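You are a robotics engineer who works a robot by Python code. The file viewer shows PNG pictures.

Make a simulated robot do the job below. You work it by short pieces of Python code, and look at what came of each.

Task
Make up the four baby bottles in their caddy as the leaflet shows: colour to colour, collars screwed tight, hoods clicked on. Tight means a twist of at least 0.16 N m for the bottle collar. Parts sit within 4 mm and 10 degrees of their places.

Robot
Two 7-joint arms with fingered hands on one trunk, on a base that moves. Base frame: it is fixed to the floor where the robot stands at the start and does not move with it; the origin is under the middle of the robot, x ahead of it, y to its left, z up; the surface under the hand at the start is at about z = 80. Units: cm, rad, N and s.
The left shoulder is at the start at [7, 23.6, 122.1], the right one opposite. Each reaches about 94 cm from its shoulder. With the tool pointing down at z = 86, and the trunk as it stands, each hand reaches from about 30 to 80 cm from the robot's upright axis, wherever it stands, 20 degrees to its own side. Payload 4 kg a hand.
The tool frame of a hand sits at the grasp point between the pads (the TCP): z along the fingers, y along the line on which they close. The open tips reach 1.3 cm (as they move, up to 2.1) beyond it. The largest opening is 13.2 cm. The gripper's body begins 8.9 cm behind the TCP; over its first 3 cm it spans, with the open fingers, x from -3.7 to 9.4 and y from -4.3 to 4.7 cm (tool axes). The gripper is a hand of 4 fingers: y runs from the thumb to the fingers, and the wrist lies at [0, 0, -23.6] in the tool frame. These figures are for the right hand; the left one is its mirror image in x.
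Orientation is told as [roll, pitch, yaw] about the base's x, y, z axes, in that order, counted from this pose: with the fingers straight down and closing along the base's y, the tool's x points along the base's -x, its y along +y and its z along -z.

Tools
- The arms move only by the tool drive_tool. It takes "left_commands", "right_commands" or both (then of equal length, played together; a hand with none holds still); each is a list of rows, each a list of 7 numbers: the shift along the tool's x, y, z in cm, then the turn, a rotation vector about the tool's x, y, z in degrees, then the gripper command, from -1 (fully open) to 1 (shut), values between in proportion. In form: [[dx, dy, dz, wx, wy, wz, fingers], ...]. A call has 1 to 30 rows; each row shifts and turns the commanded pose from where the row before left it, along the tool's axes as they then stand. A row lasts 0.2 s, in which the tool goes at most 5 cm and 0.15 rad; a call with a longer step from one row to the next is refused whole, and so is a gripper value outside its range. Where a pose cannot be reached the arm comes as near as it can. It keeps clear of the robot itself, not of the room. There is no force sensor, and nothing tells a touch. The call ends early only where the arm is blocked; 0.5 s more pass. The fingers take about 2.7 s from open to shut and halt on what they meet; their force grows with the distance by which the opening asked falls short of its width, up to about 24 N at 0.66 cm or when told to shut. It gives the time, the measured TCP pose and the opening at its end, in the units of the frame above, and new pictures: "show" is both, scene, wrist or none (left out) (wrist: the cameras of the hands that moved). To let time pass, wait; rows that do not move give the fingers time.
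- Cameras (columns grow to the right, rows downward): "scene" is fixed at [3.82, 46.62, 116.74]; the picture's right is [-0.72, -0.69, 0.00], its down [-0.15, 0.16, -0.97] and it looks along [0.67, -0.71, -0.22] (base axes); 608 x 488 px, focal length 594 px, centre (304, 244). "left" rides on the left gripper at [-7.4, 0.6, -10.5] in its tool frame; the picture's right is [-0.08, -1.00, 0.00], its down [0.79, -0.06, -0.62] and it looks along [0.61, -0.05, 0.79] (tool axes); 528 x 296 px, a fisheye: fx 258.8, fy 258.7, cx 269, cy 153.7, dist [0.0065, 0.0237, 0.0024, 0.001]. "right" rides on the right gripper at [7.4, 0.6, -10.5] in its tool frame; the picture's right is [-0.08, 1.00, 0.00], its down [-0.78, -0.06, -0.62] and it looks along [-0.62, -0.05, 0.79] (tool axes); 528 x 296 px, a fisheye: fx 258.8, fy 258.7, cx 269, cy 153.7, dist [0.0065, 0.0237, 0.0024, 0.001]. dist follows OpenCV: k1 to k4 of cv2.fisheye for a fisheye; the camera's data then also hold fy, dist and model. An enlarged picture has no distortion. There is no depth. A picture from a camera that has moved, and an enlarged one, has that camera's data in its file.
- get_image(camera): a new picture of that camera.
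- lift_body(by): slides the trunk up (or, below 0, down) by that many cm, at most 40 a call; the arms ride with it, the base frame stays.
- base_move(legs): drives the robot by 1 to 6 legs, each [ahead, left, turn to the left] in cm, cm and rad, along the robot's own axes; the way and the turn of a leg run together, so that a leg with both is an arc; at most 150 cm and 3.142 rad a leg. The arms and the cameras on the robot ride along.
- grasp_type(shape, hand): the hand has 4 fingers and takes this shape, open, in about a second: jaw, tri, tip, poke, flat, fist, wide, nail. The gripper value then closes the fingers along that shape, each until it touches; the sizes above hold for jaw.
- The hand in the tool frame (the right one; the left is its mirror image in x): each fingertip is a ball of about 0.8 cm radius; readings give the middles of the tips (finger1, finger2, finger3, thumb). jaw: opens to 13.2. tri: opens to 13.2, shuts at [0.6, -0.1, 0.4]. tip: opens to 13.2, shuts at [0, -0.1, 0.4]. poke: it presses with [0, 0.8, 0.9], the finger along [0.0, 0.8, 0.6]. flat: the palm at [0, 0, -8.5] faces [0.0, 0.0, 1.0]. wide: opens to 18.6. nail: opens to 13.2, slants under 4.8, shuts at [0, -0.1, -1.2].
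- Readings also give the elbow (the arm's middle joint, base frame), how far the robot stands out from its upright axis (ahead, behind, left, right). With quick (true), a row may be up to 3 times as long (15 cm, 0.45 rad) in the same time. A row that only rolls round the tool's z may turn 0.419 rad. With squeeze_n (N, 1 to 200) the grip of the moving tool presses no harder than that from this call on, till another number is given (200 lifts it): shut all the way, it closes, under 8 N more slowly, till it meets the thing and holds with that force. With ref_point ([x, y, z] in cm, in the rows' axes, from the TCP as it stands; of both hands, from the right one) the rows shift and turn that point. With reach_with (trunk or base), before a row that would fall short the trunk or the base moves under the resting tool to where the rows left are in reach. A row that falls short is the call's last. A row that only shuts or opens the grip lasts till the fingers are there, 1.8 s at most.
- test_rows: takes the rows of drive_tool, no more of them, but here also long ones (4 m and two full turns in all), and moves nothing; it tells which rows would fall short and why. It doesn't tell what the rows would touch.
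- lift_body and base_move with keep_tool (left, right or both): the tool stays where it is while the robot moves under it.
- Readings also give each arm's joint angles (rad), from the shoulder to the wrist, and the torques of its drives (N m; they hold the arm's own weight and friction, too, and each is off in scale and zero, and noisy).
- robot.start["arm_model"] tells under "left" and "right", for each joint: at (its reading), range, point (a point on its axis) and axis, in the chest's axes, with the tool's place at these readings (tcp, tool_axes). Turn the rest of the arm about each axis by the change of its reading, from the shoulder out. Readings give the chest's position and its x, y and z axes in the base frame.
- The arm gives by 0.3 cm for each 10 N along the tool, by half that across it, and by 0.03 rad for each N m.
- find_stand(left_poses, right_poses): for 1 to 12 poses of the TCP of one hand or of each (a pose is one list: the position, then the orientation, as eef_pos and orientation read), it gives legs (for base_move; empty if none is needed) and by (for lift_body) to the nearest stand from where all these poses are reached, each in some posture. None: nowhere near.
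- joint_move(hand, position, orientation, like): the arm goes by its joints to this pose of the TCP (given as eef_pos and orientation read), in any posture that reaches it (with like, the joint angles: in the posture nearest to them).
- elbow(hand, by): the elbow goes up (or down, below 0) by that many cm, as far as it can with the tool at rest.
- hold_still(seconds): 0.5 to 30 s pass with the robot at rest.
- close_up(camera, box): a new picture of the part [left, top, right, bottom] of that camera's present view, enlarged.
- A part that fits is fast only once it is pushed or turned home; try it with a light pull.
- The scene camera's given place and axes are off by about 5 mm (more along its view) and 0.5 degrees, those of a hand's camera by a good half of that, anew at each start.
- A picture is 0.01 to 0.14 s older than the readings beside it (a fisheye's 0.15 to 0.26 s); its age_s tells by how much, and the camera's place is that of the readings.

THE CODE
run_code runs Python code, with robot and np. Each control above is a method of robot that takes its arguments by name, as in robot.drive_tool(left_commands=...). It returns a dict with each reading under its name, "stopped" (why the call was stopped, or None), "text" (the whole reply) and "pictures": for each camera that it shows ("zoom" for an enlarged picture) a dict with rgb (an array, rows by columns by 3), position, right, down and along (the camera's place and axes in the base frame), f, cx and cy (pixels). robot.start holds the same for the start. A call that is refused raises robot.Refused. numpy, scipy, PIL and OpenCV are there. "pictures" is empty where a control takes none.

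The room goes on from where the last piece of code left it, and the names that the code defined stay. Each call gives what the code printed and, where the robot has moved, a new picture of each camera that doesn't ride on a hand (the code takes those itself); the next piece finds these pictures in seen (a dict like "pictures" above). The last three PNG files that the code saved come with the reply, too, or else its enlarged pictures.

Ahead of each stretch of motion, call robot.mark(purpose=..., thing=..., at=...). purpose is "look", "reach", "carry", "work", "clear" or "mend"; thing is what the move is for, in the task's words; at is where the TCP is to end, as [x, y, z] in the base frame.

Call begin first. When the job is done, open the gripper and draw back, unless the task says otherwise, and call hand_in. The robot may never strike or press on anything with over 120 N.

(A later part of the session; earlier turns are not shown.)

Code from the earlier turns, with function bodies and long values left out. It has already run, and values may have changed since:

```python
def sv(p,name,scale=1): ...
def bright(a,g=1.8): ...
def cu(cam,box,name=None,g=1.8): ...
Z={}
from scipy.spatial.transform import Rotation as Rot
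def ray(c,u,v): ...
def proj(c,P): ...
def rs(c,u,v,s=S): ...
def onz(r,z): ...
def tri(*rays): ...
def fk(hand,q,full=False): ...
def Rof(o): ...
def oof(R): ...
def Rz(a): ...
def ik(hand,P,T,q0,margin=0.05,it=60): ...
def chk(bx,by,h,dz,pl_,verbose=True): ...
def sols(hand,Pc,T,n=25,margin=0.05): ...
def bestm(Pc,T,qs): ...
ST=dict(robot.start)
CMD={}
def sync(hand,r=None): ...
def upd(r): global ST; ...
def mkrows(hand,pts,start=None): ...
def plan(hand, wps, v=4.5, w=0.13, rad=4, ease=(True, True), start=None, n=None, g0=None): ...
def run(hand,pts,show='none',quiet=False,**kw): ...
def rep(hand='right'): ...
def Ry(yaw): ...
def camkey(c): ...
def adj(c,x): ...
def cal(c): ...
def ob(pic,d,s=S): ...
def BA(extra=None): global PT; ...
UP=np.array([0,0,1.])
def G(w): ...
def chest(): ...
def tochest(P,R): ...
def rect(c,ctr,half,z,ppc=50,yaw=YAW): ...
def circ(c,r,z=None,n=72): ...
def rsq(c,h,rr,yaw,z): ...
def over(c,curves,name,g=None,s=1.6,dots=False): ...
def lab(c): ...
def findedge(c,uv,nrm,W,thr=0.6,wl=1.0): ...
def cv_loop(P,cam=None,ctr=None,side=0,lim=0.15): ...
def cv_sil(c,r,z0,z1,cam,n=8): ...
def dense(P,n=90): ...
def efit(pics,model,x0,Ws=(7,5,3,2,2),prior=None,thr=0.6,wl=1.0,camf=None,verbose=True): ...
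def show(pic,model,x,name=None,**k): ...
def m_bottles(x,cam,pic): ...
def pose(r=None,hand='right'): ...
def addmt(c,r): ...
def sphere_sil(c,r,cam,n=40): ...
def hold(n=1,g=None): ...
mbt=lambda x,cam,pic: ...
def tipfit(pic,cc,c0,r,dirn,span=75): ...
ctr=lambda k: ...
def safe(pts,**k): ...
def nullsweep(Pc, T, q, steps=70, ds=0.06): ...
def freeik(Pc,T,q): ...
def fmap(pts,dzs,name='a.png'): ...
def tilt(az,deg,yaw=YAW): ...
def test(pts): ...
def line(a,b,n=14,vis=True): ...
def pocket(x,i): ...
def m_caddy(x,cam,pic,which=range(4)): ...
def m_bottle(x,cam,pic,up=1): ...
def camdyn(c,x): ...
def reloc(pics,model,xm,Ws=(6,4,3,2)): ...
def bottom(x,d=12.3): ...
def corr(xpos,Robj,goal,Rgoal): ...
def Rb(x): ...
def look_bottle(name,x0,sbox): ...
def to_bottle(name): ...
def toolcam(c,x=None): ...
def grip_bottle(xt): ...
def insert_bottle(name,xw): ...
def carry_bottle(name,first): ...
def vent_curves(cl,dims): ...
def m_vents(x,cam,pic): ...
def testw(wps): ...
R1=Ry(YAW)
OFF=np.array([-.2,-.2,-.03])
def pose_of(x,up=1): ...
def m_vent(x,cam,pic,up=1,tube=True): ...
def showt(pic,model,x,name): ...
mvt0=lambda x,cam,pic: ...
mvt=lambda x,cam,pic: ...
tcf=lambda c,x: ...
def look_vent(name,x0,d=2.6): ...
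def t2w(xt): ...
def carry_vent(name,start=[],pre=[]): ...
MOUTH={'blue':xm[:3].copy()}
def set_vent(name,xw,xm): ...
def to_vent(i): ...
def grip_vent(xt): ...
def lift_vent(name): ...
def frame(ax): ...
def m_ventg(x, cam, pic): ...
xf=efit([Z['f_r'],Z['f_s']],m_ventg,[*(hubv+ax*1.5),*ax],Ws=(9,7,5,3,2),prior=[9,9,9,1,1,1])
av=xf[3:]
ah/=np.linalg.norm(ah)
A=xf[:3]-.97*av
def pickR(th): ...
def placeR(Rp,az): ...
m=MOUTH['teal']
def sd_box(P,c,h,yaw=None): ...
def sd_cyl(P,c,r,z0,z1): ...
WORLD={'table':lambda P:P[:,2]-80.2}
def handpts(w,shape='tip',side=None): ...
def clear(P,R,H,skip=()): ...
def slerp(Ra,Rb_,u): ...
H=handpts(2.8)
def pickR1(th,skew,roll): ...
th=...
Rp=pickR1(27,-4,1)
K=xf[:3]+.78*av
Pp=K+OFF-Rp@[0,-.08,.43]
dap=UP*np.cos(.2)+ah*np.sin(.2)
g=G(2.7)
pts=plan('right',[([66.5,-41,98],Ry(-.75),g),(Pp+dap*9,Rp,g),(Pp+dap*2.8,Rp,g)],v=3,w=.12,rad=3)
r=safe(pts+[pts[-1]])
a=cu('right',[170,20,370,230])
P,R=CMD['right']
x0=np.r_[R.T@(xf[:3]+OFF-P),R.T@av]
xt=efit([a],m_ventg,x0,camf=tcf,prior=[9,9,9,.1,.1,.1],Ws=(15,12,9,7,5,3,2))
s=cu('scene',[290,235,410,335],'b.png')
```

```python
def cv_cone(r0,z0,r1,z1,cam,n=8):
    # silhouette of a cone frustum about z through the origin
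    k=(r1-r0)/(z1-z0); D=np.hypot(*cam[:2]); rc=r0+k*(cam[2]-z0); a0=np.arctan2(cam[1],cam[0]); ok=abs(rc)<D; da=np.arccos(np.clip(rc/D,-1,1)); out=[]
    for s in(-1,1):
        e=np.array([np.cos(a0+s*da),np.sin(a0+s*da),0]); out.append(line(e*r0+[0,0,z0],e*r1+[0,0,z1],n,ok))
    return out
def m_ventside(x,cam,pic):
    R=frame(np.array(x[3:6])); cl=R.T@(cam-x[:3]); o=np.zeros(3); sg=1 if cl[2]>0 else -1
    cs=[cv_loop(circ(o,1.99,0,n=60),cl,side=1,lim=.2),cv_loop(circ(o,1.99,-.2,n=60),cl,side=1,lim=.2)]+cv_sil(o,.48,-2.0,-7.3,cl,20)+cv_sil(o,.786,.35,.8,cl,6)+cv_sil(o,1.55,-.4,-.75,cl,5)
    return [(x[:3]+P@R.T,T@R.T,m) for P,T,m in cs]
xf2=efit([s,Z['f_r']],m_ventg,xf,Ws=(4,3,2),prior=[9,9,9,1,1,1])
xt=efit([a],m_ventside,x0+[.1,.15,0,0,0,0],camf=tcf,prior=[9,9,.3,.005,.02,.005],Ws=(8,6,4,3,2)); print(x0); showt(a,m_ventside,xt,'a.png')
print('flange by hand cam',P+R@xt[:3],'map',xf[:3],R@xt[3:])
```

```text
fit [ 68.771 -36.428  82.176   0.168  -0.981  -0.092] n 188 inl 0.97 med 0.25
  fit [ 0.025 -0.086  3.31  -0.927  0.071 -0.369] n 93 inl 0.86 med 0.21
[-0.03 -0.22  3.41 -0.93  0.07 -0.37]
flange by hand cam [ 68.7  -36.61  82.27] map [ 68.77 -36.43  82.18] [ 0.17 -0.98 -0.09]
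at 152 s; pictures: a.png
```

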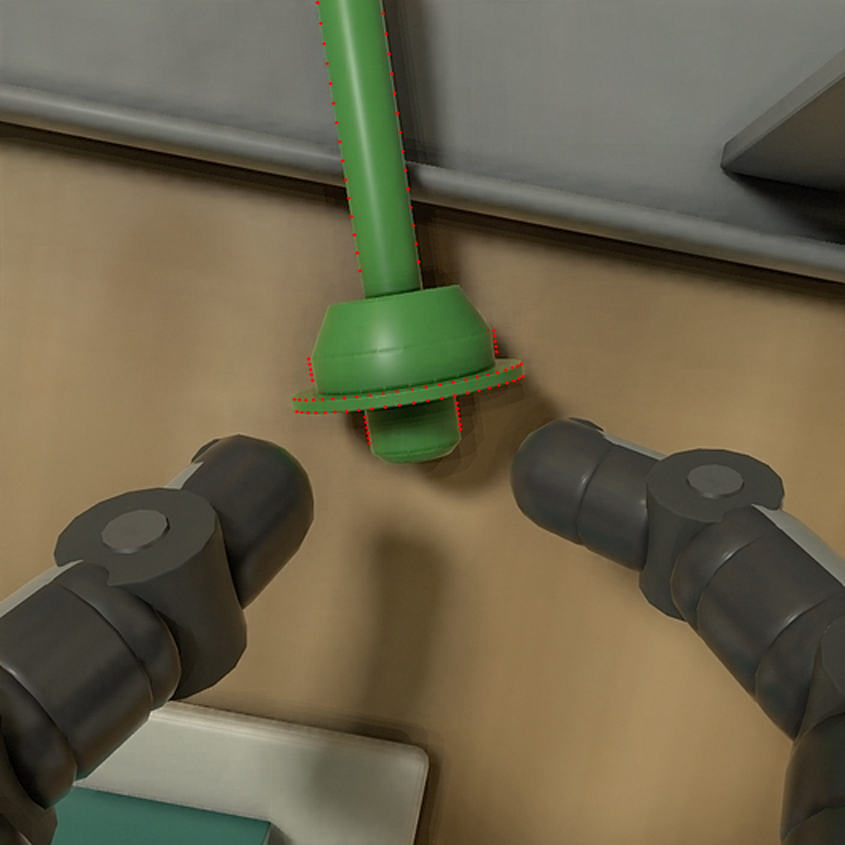

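```python
fl=P+R@xt[:3]; fl[2]-=.04; tg=fl+.92*av-Rp@[0,-.03,.43]
r=run('right',[(P+(tg-P)*u,Rp,G(2.35)) for u in(.3,.65,.9,1,1)]); print(r['right_fingertips'])
def side_meas():
    a=cu('right',[190,60,350,230]); P,R=CMD['right']
    x=efit([a],m_ventside,np.r_[R.T@(fl-P),R.T@av],camf=tcf,prior=[9,9,.3,.02,.05,.02],Ws=(12,8,6,4,3,2)); showt(a,m_ventside,x,'a.png'); ax=x[3:]/np.linalg.norm(x[3:])
    for i in(1,3):
        d=np.array(ST['right_fingertips'][i])-x[:3]; print('tip axial %.2f'%(d@ax),'radial',d-ax*(d@ax))
    return x
xt=side_meas(); s=cu('scene',[315,250,405,325],'b.png')
```

```text
t 153.2 pos [ 68.96 -37.67  82.63] d [0.07 0.04 0.1 ] drot deg [ 0.25  0.11 -0.15] w 2.38 
   q [ 0.61  1.43 -1.26  1.29 -0.82  0.52  1.74] tau [ 9.06 16.31  6.54 -0.39  0.5   0.1   0.13]
[[2.32, 9.97, -0.96], [0.0, 1.85, 0.57], [-2.31, 10.05, -1.07], [0.07, -2.1, 0.33]]
  fit [ 0.934 -0.212  0.737 -0.927  0.017 -0.37 ] n 75 inl 0.92 med 0.27
tip axial 0.96 radial [-0.04  2.05  0.19]
tip axial 0.92 radial [-0.01 -1.9  -0.07]
at 153 s; pictures: scene, a.png, b.png
```

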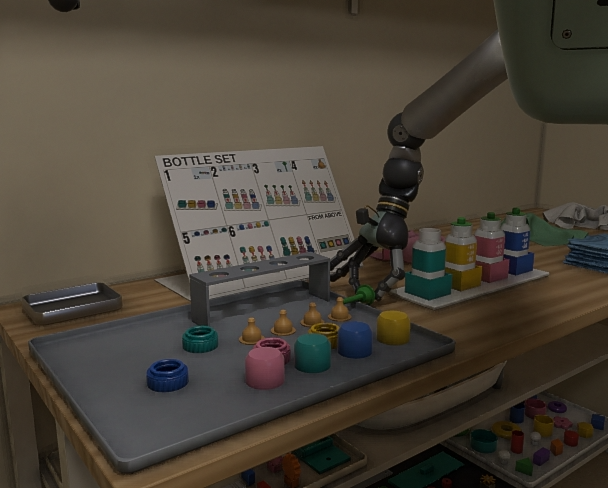

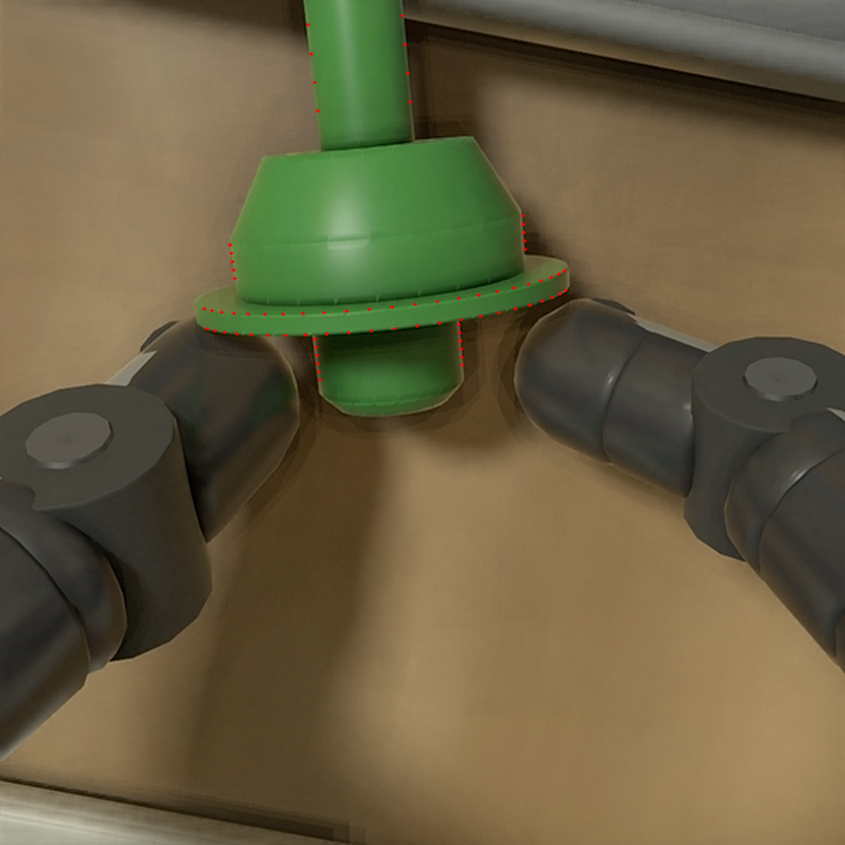

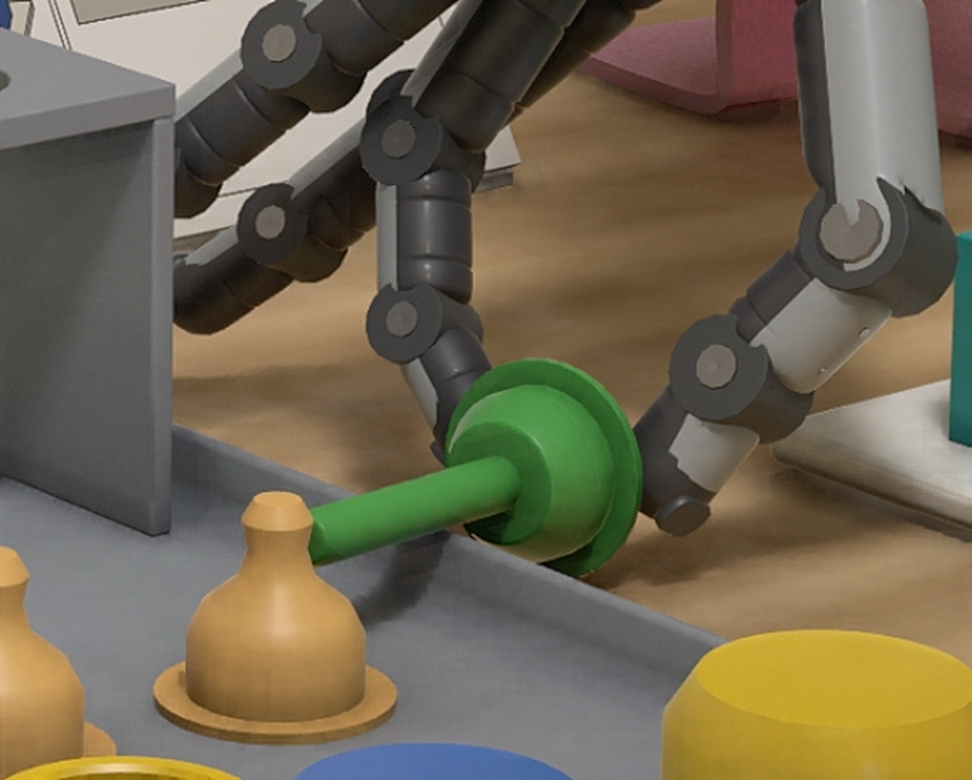

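```python
P,R=CMD['right']; ax=R@xt[3:]/np.linalg.norm(xt[3:]); tg=P-ax*.17+R[:,1]*(-.08)
r=run('right',[(tg,R,G(2.35)),(tg,R,G(2.35)),(tg,R,1),(tg,R,1)],squeeze_n=6); print(r['right_fingertips'])
fl=P+R@xt[:3]-ax*.1; av_old=av; av=ax
xt=side_meas(); s=cu('scene',[315,250,405,325],'b.png')
```

```text
t 155.0 pos [ 68.76 -37.52  82.5 ] d [-0.03  0.03 -0.04] drot deg [ 0.25  0.11 -0.15] w 1.27 
   q [ 0.61  1.43 -1.26  1.31 -0.82  0.52  1.75] tau [ 9.4  16.03  6.46 -0.42  0.45  0.15  0.08]
[[2.33, 9.33, -0.39], [0.03, 1.44, 0.52], [-2.27, 9.64, -0.59], [0.02, -1.46, 0.21]]
  fit [ 0.347 -0.145  1.562 -0.922 -0.028 -0.387] n 71 inl 0.75 med 0.59
tip axial 0.65 radial [ 0.28  1.6  -0.79]
tip axial 0.86 radial [ 0.47 -1.29 -1.02]
at 155 s; pictures: scene, a.png, b.png
```

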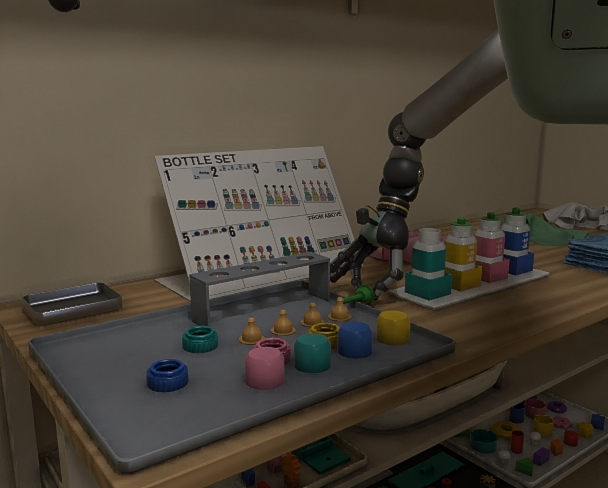

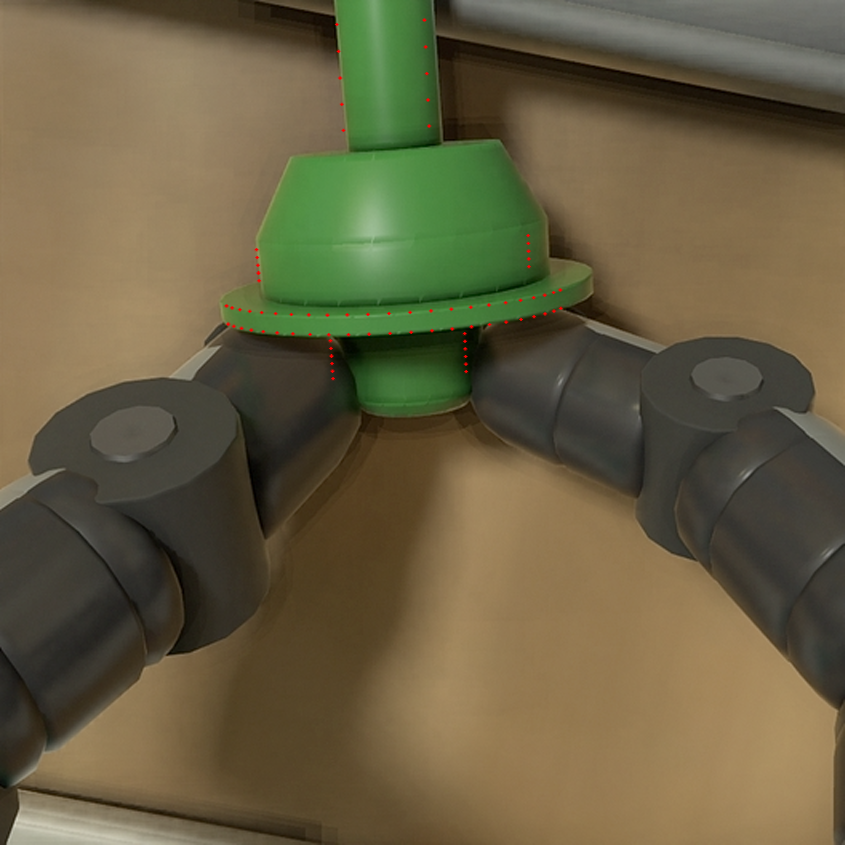

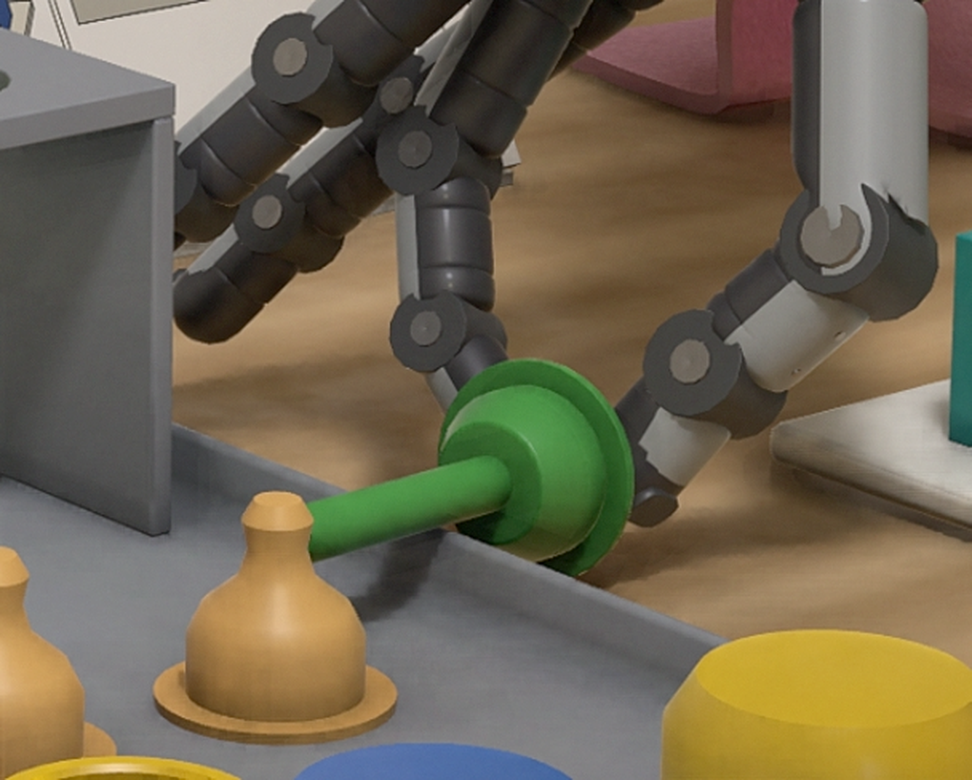

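```python
P,R=CMD['right']
xt0=efit([cu('right',[190,60,350,230])],m_ventside,[.92,.02,.75,-.927,-.01,-.37],camf=tcf,prior=[9,9,.3,.02,.05,.02],Ws=(8,6,4,3,2))
r=run('right',[(P+dap*d,R,1) for d in(.4,1.2,2.2,2.9,3.2,3.2)]); print(r['right_fingertips'])
a=cu('right',[190,10,350,230]); xt=efit([a],m_ventside,xt0,camf=tcf,prior=[9,9,.3,.05,.05,.05],Ws=(10,8,6,4,3,2)); showt(a,m_ventside,xt,'a.png')
s=cu('scene',[305,235,405,325],'b.png')
```

```text
fit [ 0.873  0.04   0.776 -0.929 -0.001 -0.365] n 68 inl 0.85 med 0.29
t 156.4 pos [ 68.88 -38.12  85.7 ] d [-0.02  0.06  0.02] drot deg [ 0.27 -0.05 -0.29] w 1.17 
   q [ 0.64  1.49 -1.24  1.35 -0.87  0.53  1.75] tau [ 8.91 16.2   7.1  -0.38  0.43  0.15  0.08]
[[2.37, 8.03, 0.38], [0.03, 1.44, 0.52], [-2.29, 7.79, 0.26], [0.02, -1.46, 0.21]]
  fit [ 0.885  0.052  0.76  -0.929  0.001 -0.365] n 82 inl 0.91 med 0.38
at 156 s; pictures: scene, a.png, b.png
```

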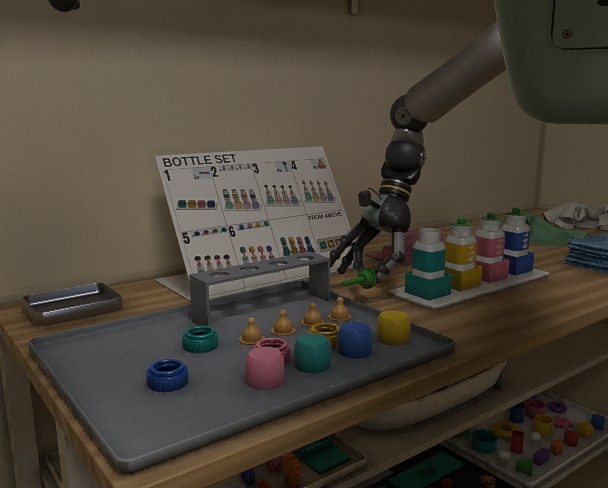

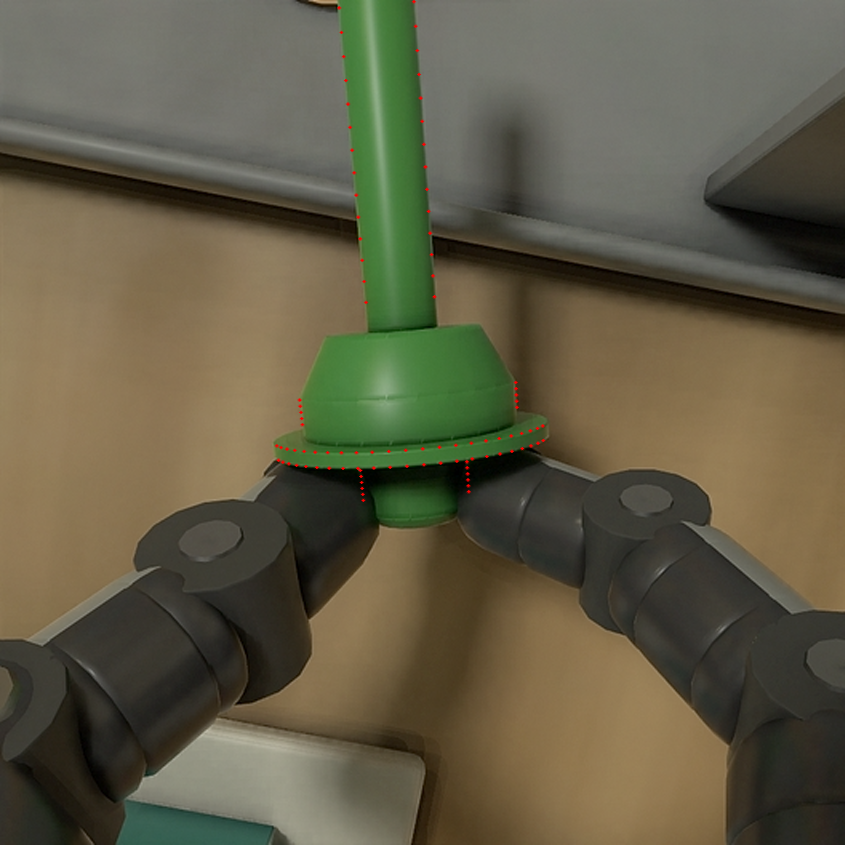

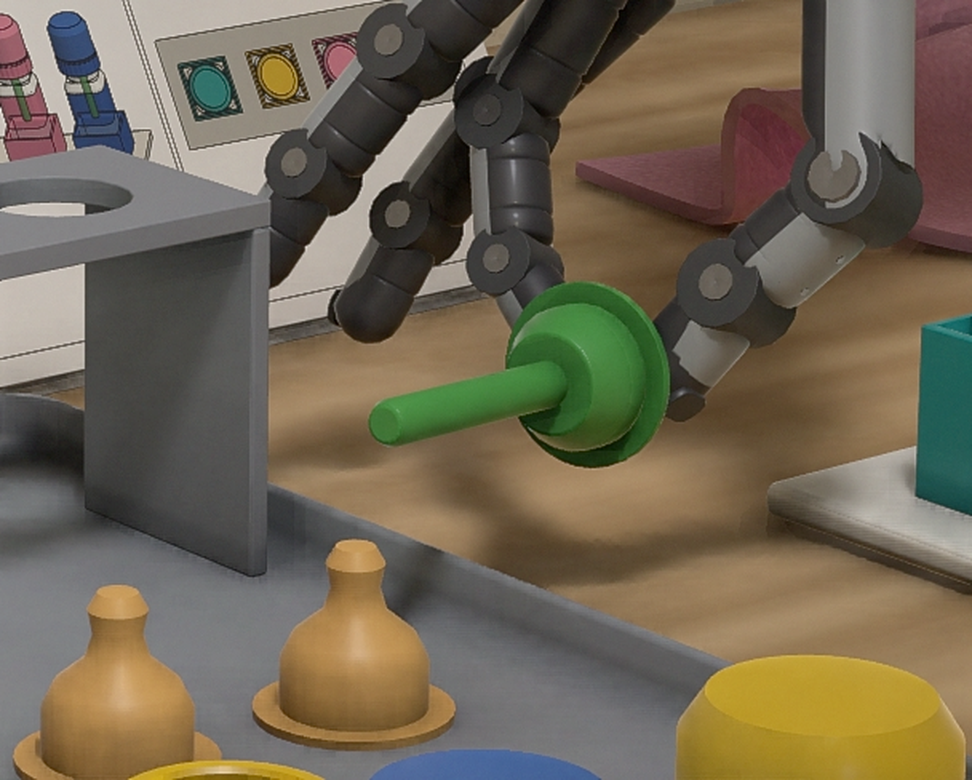

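```python
P,R=CMD['right']; axt=xt[3:]/np.linalg.norm(xt[3:]); av=R@axt; flt=xt[:3].copy()
Rq=placeR(R,np.radians(8)); Pq=m+[-.05,-.05,9.4]-Rq@flt
HV=np.vstack([handpts(1.4)]+[[*(flt-axt*d),r_] for d,r_ in((0,2),(3,.5),(5,.5),(7.5,.5))])
pts=plan('right',[(P+dap*7+[0,.8,0],R,1),([66.5,-40,100],slerp(R,Rq,.45),1),(Pq+[.5,1.5,.5],slerp(R,Rq,.95),1),(Pq,Rq,1)],v=2.6,w=.1,rad=3)
print(len(pts),[clear(p_,R_,HV)[0][:2] for p_,R_,_ in pts]); print(test(pts+[(Pq-[0,0,9.2],Rq,1)]))
assert min(clear(p_,R_,HV)[0][0] for p_,R_,_ in pts)>.8
r=safe(pts+[pts[-1]]); print(r['right_fingertips'])
a=cu('right',[160,0,400,240]); xt=efit([a],m_ventside,xt,camf=tcf,prior=[9,9,.3,.05,.05,.05],Ws=(10,8,6,4,3,2)); showt(a,m_ventside,xt,'a.png')
s=cu('scene',[360,140,500,260],'b.png')
```

```text
27 [(1.41, 'rack'), (1.55, 'rack'), (2.84, 'rack'), (3.97, 'neck teal'), (4.29, 'neck teal'), (4.46, 'neck teal'), (4.63, 'neck teal'), (4.82, 'neck teal'), (5.05, 'neck teal'), (5.28, 'neck teal'), (5.57, 'neck teal'), (5.9, 'neck teal'), (6.21, 'neck teal'), (6.35, 'neck teal'), (6.34, 'neck teal'), (6.27, 'neck teal'), (6.18, 'neck teal'), (5.84, 'neck teal'), (5.13, 'neck teal'), (4.1, 'neck teal'), (3.13, 'neck teal'), (2.3, 'neck teal'), (1.78, 'neck teal'), (1.75, 'neck teal'), (1.63, 'neck teal'), (1.45, 'neck teal'), (1.36, 'neck teal')]
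every row is in reach
t 162.1 pos [ 62.16 -47.69 104.09] d [-0.08 -0.04  0.03] drot deg [ 0.25 -0.11 -0.07] w 1.17 
   q [ 1.02  2.22 -2.31  2.13  0.82  0.05 -0.23] tau [-4.16  7.67  4.12  1.39  2.19 -0.09  0.1 ]
[[2.31, 7.83, 0.42], [0.03, 1.44, 0.52], [-2.29, 7.79, 0.26], [0.02, -1.46, 0.21]]
  fit [ 0.886  0.041  0.837 -0.937  0.001 -0.342] n 94 inl 0.99 med 0.27
at 162 s; pictures: scene, a.png, b.png
```

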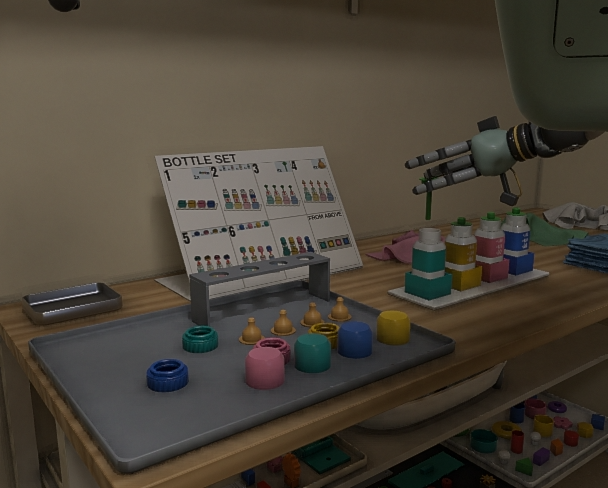

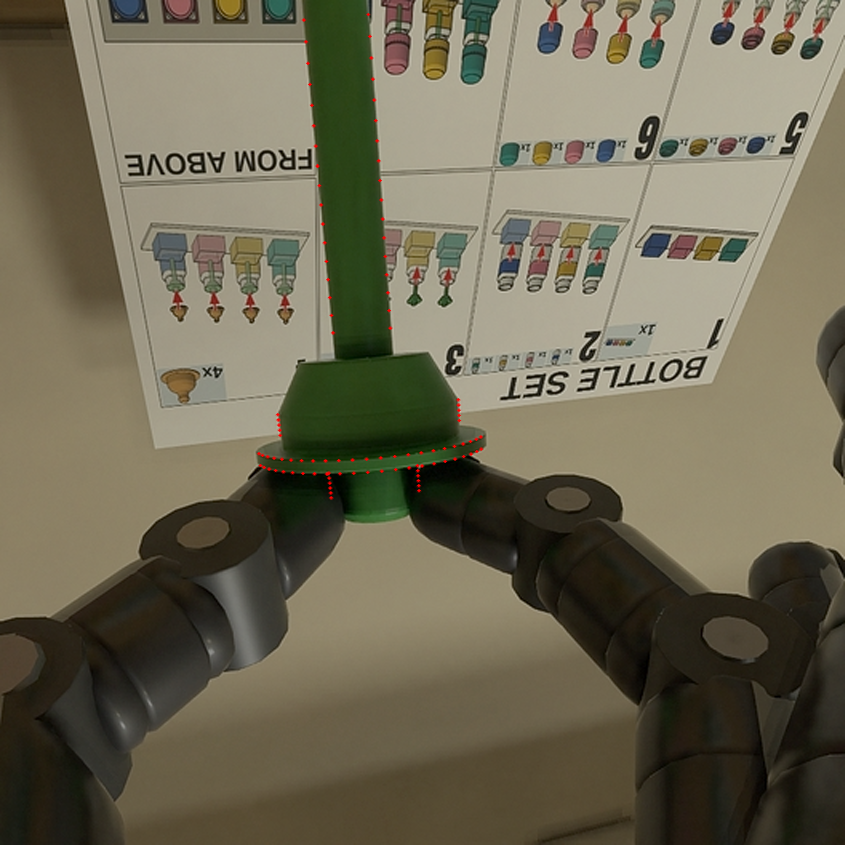

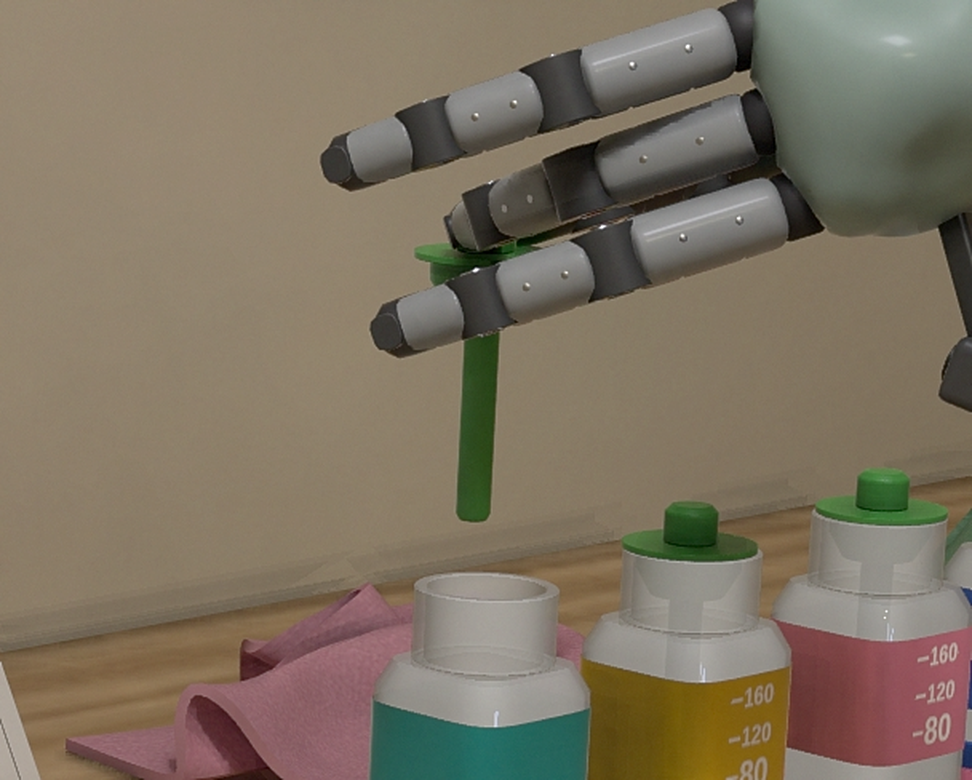

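```python
P,R=CMD['right']; Pn=P+[-.15,0,-7.0]
r=safe(plan('right',[(Pn,R,1)],v=2)+[(Pn,R,1)])
a=cu('right',[170,0,370,220]); s=cu('scene',[378,185,478,285]); P,R=CMD['right']
mo=lambda x,cam,pic:m_bottle(np.r_[m,-.168,0,0],cam,pic)
def m_neckside(x,cam,pic):
    o=np.array(x[:3]); return [cv_loop(circ(o,2.05,n=70),cam,side=1,lim=.2)]+cv_sil(o,2.05,o[2]-1.9,o[2]-.2,cam,12)+[cv_loop(dense(rsq(o,2.54,1.2,-.168,o[2]-3.373),140),cam,side=1,lim=.25)]
mt=efit([a],m_neckside,m,Ws=(12,8,6,4,3,2),prior=[.3,1,1]); print('mouth in hand cam',mt,m)
xw=efit([a],m_ventside,np.r_[P+R@xt[:3],R@xt[3:]],prior=[.3,9,9,.02,.02,.02],Ws=(12,8,6,4,3,2)); print('vent-mouth (hand cam)',xw[:3]-mt)
xs=efit([s],m_ventg,np.r_[m+xw[:3]-mt,xw[3:]],prior=[9,.01,9,.01,.01,.01],Ws=(12,8,6,4,3,2)); print('vent-mouth (scene)',xs[:3]-m)
show(a,lambda _,cam,pic:m_neckside(mt,cam,pic)+m_ventside(xw,cam,pic),0,'a.png'); show(s,m_ventg,xs,'b.png');
```

```text
t 164.1 pos [ 62.02 -47.66  97.15] d [-0.07 -0.01  0.09] drot deg [-0.04  0.31 -0.32] w 1.17 
   q [ 0.97  1.89 -2.54  1.94  1.17 -0.06 -0.18] tau [-1.67  9.28  1.78  0.91  2.01 -0.2   0.1 ]
  fit [ 62.268 -47.601  93.66 ] n 35 inl 0.86 med 0.25
mouth in hand cam [ 62.27 -47.6   93.66] [ 62.66 -47.5   93.56]
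  fit [ 62.375 -47.441  96.039   0.025   0.005   0.997] n 92 inl 0.93 med 0.37
vent-mouth (hand cam) [0.11 0.16 2.38]
  fit [ 62.775 -47.336  96.238   0.007  -0.004   0.997] n 78 inl 0.91 med 0.27
vent-mouth (scene) [0.11 0.16 2.68]
at 164 s; pictures: scene, a.png, b.png
```

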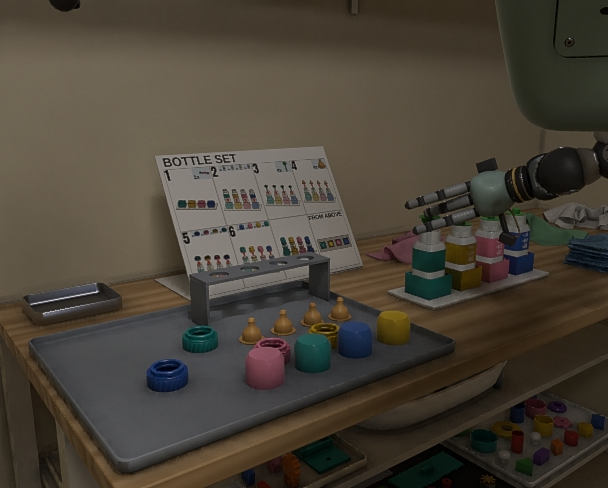

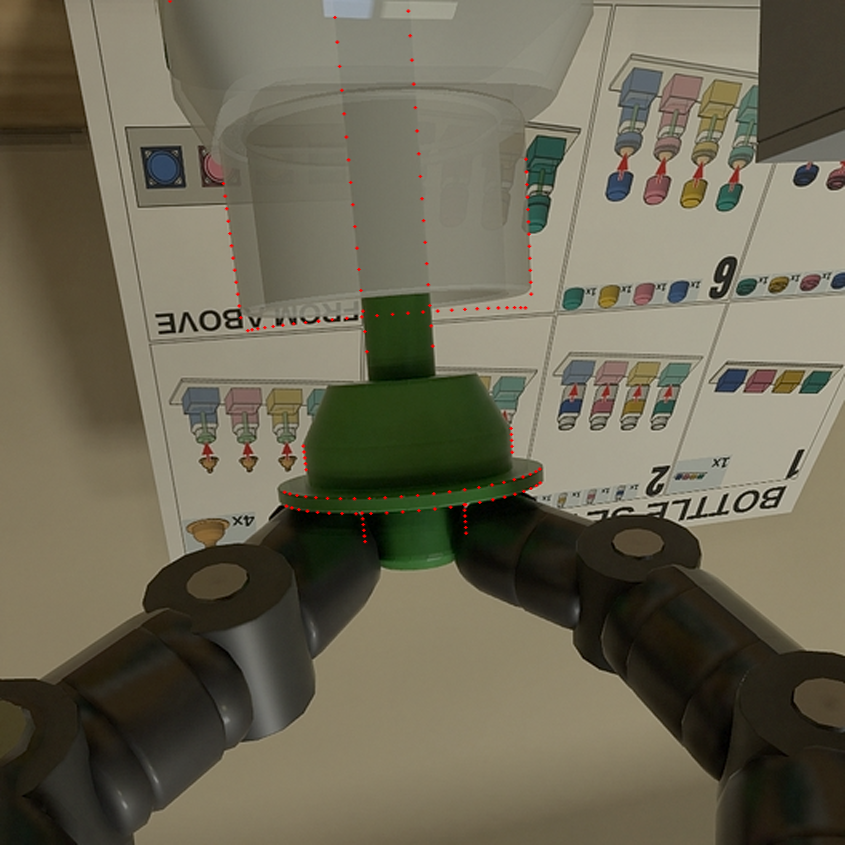

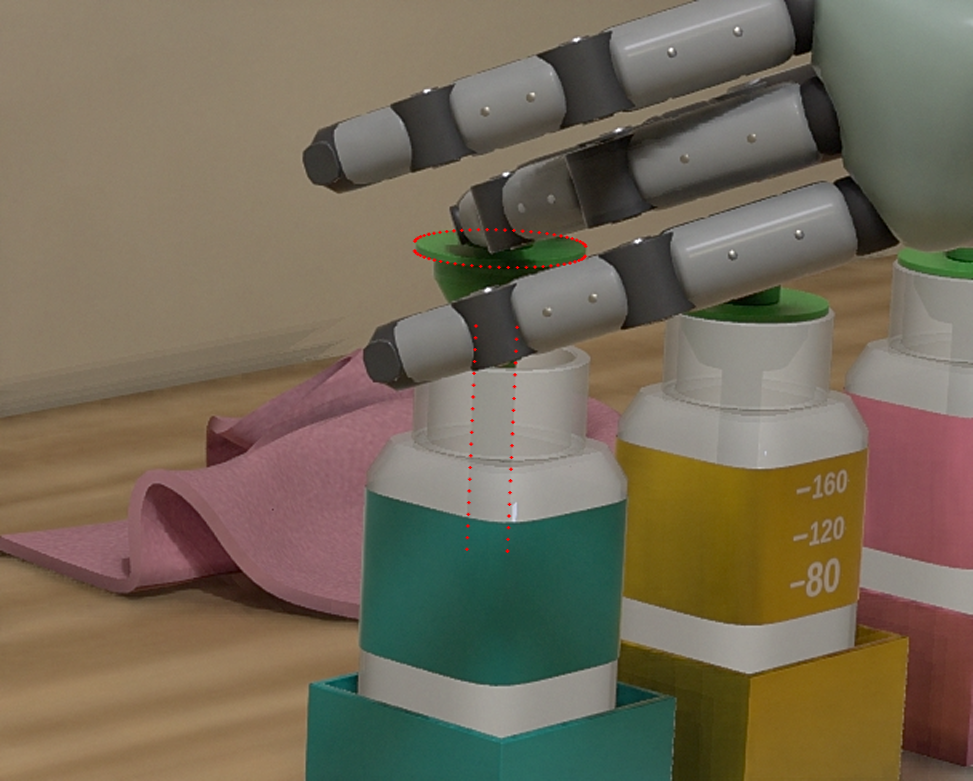

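```python
P,R=CMD['right']; Pe=P+[-.11,-.16,-2.4]; Ph=np.r_[Pe[:2],P[2]]
r=safe([(Ph+[0,0,-2.4*u],R,1) for u in(.25,.6,.87,1,1)])
robot.mark(purpose='clear',thing='vent insert',at=list(Pe+[0,0,4]))
run('right',[(Pe+[0,0,.1],R,G(2.1)),(Pe+[0,0,.3],R,G(2.6))],quiet=True)
s=cu('scene',[378,185,478,285],'a.png')
Z['s_t1']=cu('scene',[225,290,325,370]); Z['s_t2']=cu('scene',[275,275,375,355])
def teat_curves(cl,D,sc_):
    rf,tf,rd,h,rt,rb,hb=D; o=np.zeros(3)  # origin: underside of flange
    cs=[cv_loop(circ(o,rf,tf,n=60),cl,side=-1,lim=-.2),cv_loop(circ(o,rf,0,n=60),cl,side=1,lim=.2),cv_loop(circ(o,rt,h,n=24),cl,side=-1,lim=0 if sc_ else -2)]
    if sc_:
        P,T,m_=cs[0]; v=cl[:2]/np.linalg.norm(cl[:2]); cs[0]=(P,T,m_&(abs(P[:,0]*v[1]-P[:,1]*v[0])>1.55))
        cs+=cv_sil(o,rd,.65,1.2,cl,7)+cv_cone(rb,hb,rt,h,cl,4)
    else: cs+=[cv_loop(circ(o,rd,tf,n=50),cl,side=1,lim=.3)]
    return cs
def m_teats(x,cam,pic):
    cs=[]
    for i in range(4):
        c=np.array([x[2*i],x[2*i+1],x[8]]); cs+=[(P+c,T,m_) for P,T,m_ in teat_curves(cam-c,x[9:],camkey(pic)=='scene')]
    return cs
xte=efit([Z[k] for k in('s_t1','s_t2','r2_v','r3_v')],m_teats,[*np.ravel([PT['T%d'%i][:2] for i in(1,2,3,4)]),80.68,2.0,.2,1.5,3.47,.4,.6,3.05],Ws=(6,4,3,2,2))
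show(Z['s_t2'],m_teats,xte,'b.png'); show(Z['r3_v'],m_teats,xte,'c.png');
```

```text
t 165.2 pos [ 61.91 -47.83  94.66] d [-0.07 -0.02 -0.  ] drot deg [ 0.    0.32 -0.21] w 1.17 
   q [ 0.85  1.69 -2.58  1.83  1.38 -0.16 -0.13] tau [-0.71 11.86  0.29  0.78  2.13 -0.26  0.1 ]
  fit [ 70.63  -10.019  69.674 -15.941  68.725 -21.872  67.768 -27.833  80.635   2.02    0.209   1.482   3.541   0.395 -46.007 100.991] n 1029 inl 0.78 med 0.26
at 167 s; pictures: scene, a.png, b.png, c.png
```

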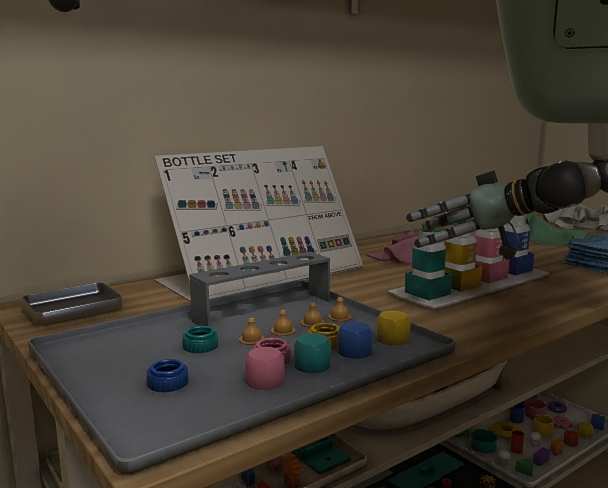

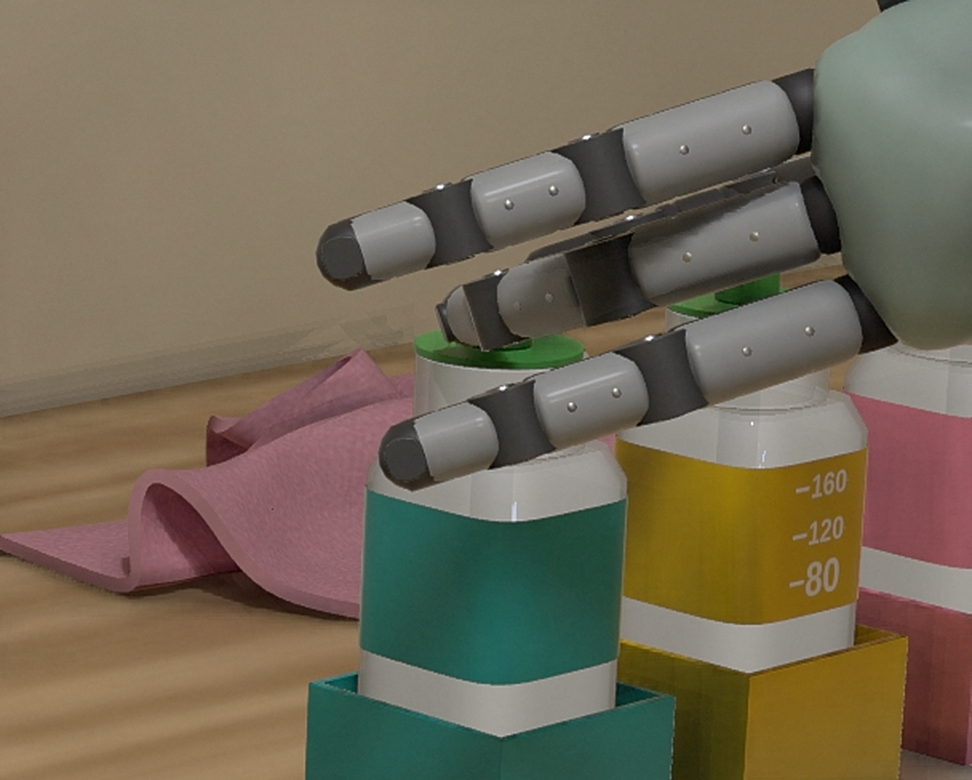

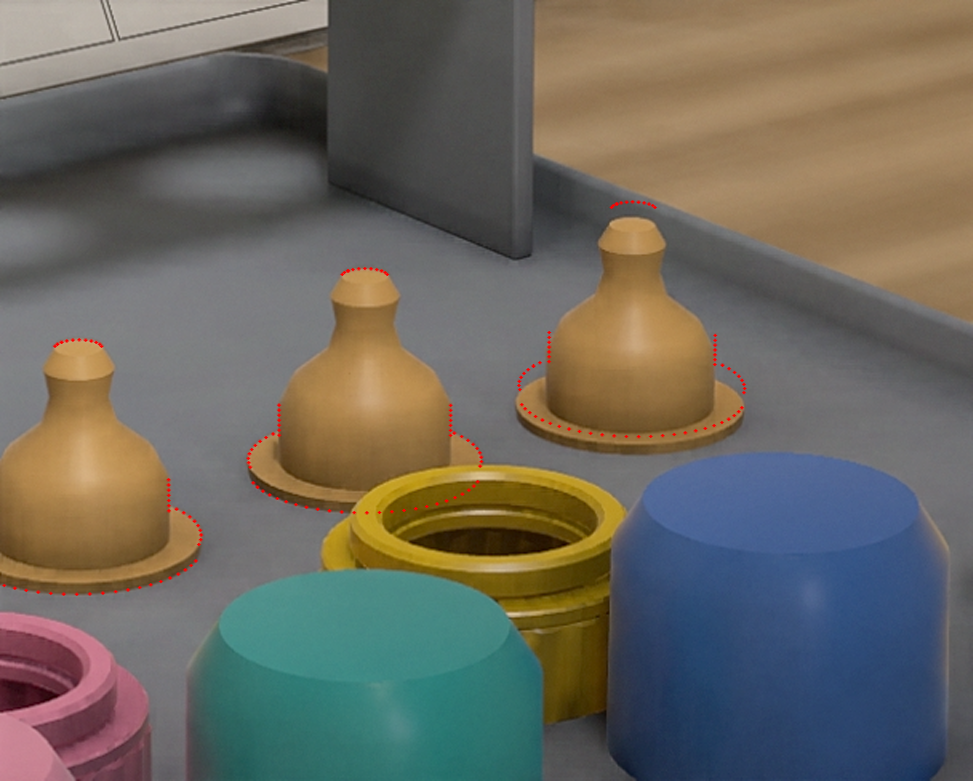

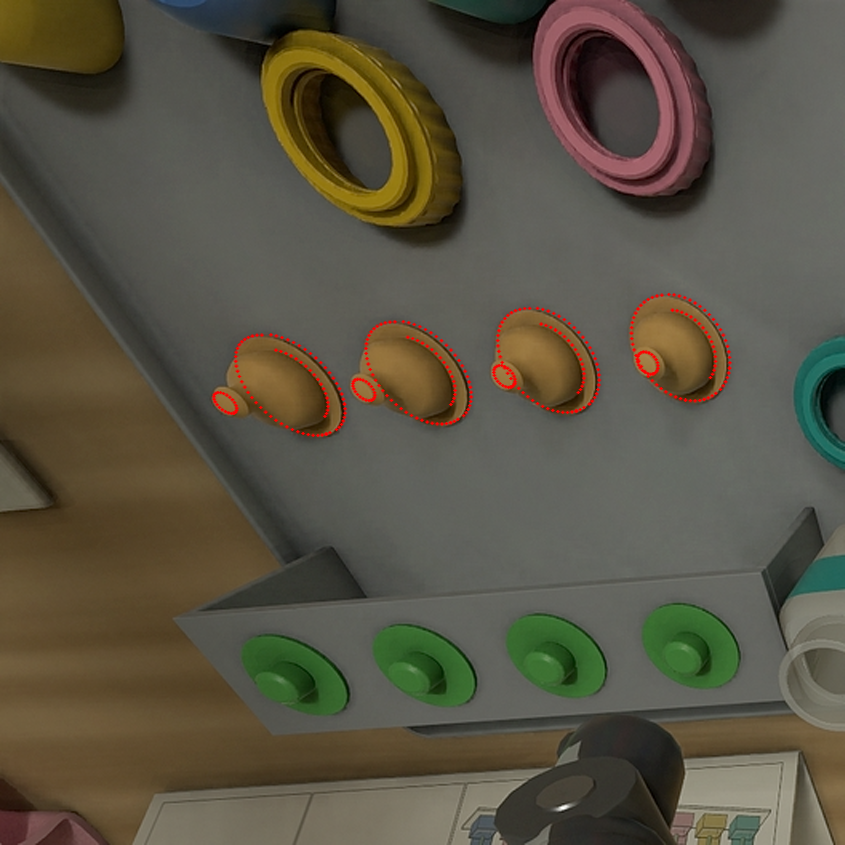

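```python
TD=[2.02,.21,1.482,3.54,.395,.6,3.12]; ZT=80.635
def m_teat(x,cam,pic,up=1):
    R=pose_of(x,up); cl=R.T@(cam-x[:3]); return [(x[:3]+P@R.T,T@R.T,m_) for P,T,m_ in teat_curves(cl,TD,camkey(pic)=='scene')]
mtt=lambda x,cam,pic:m_teat(x,cam,pic,-1)
x4=efit([Z['s_t2']],m_teat,[67.2,-27.1,ZT,0,0],prior=[9,9,1e-3,1e-3,1e-3],Ws=(8,6,4,3,2))
TP=[np.array([xte[2*i],xte[2*i+1],ZT]) for i in range(3)]+[x4[:3].copy()]
def meas_teat(x0,tiltp=1e-3,Ws=(20,14,9,7,5,3,2)):
    a=cu('right',[190,50,350,220]); x=efit([a],mtt,x0,camf=tcf,prior=[9,9,9,tiltp,tiltp],Ws=Ws); showt(a,mtt,x,'a.png'); return x
P,R=CMD['right']; t=TP[3]; g=G(2.4); H=handpts(2.6)
pts=plan('right',[(P+[0,0,3.5],R,g),([64.5,-38,97],slerp(R,R1,.6),g),(t+OFF+[0,-1,10],R1,g),(t+OFF+[0,0,5.6],R1,g)],v=3.6,w=.12,rad=3)
WORLD['top teal']=lambda P,c=MOUTH['teal']:np.minimum(sd_cyl(P,c,2,93.6,93.8),sd_cyl(P,c,.8,93.6,94.85))
print([clear(p_,R_,H)[0][:2] for p_,R_,_ in pts])
robot.mark(purpose='reach',thing='teat',at=list(t+[0,0,3.3]))
r=safe(pts+[pts[-1]]); print(r['right_fingertips'])
xt=meas_teat([0,0,5.6,0,0]); P,R=CMD['right']; print(P+R@xt[:3],t)
s=cu('scene',[410,195,550,300],'b.png')
```

```text
fit [ 67.208 -27.133  80.635   0.     -0.   ] n 76 inl 0.99 med 0.21
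[(0.71, 'top teal'), (2.39, 'top teal'), (2.25, 'top teal'), (1.96, 'top teal'), (2.0, 'top teal'), (2.66, 'top teal'), (3.5, 'top teal'), (4.41, 'top teal'), (5.37, 'top teal'), (6.48, 'top teal'), (6.95, 'rack'), (5.64, 'rack'), (4.7, 'rack'), (3.0, 'teat4'), (1.89, 'teat4'), (1.29, 'teat4')]
t 170.7 pos [ 67.2  -27.38  86.22] d [ 0.19 -0.05  0.01] drot deg [ 0.36  0.06 -0.17] w 2.38 
   q [ 0.6   1.29 -0.94  1.79 -1.3  -0.29  0.92] tau [11.48 12.35  7.59  2.57  0.26 -0.3   0.13]
[[2.34, 10.14, -1.15], [-0.01, 1.92, 0.53], [-2.3, 10.08, -1.15], [-0.04, -2.22, 0.31]]
  fit [ 0.047 -0.04   5.665  0.    -0.   ] n 89 inl 0.81 med 0.44
[ 66.96 -27.36  80.54] [ 67.21 -27.13  80.64]
at 171 s; pictures: scene, a.png, b.png
```

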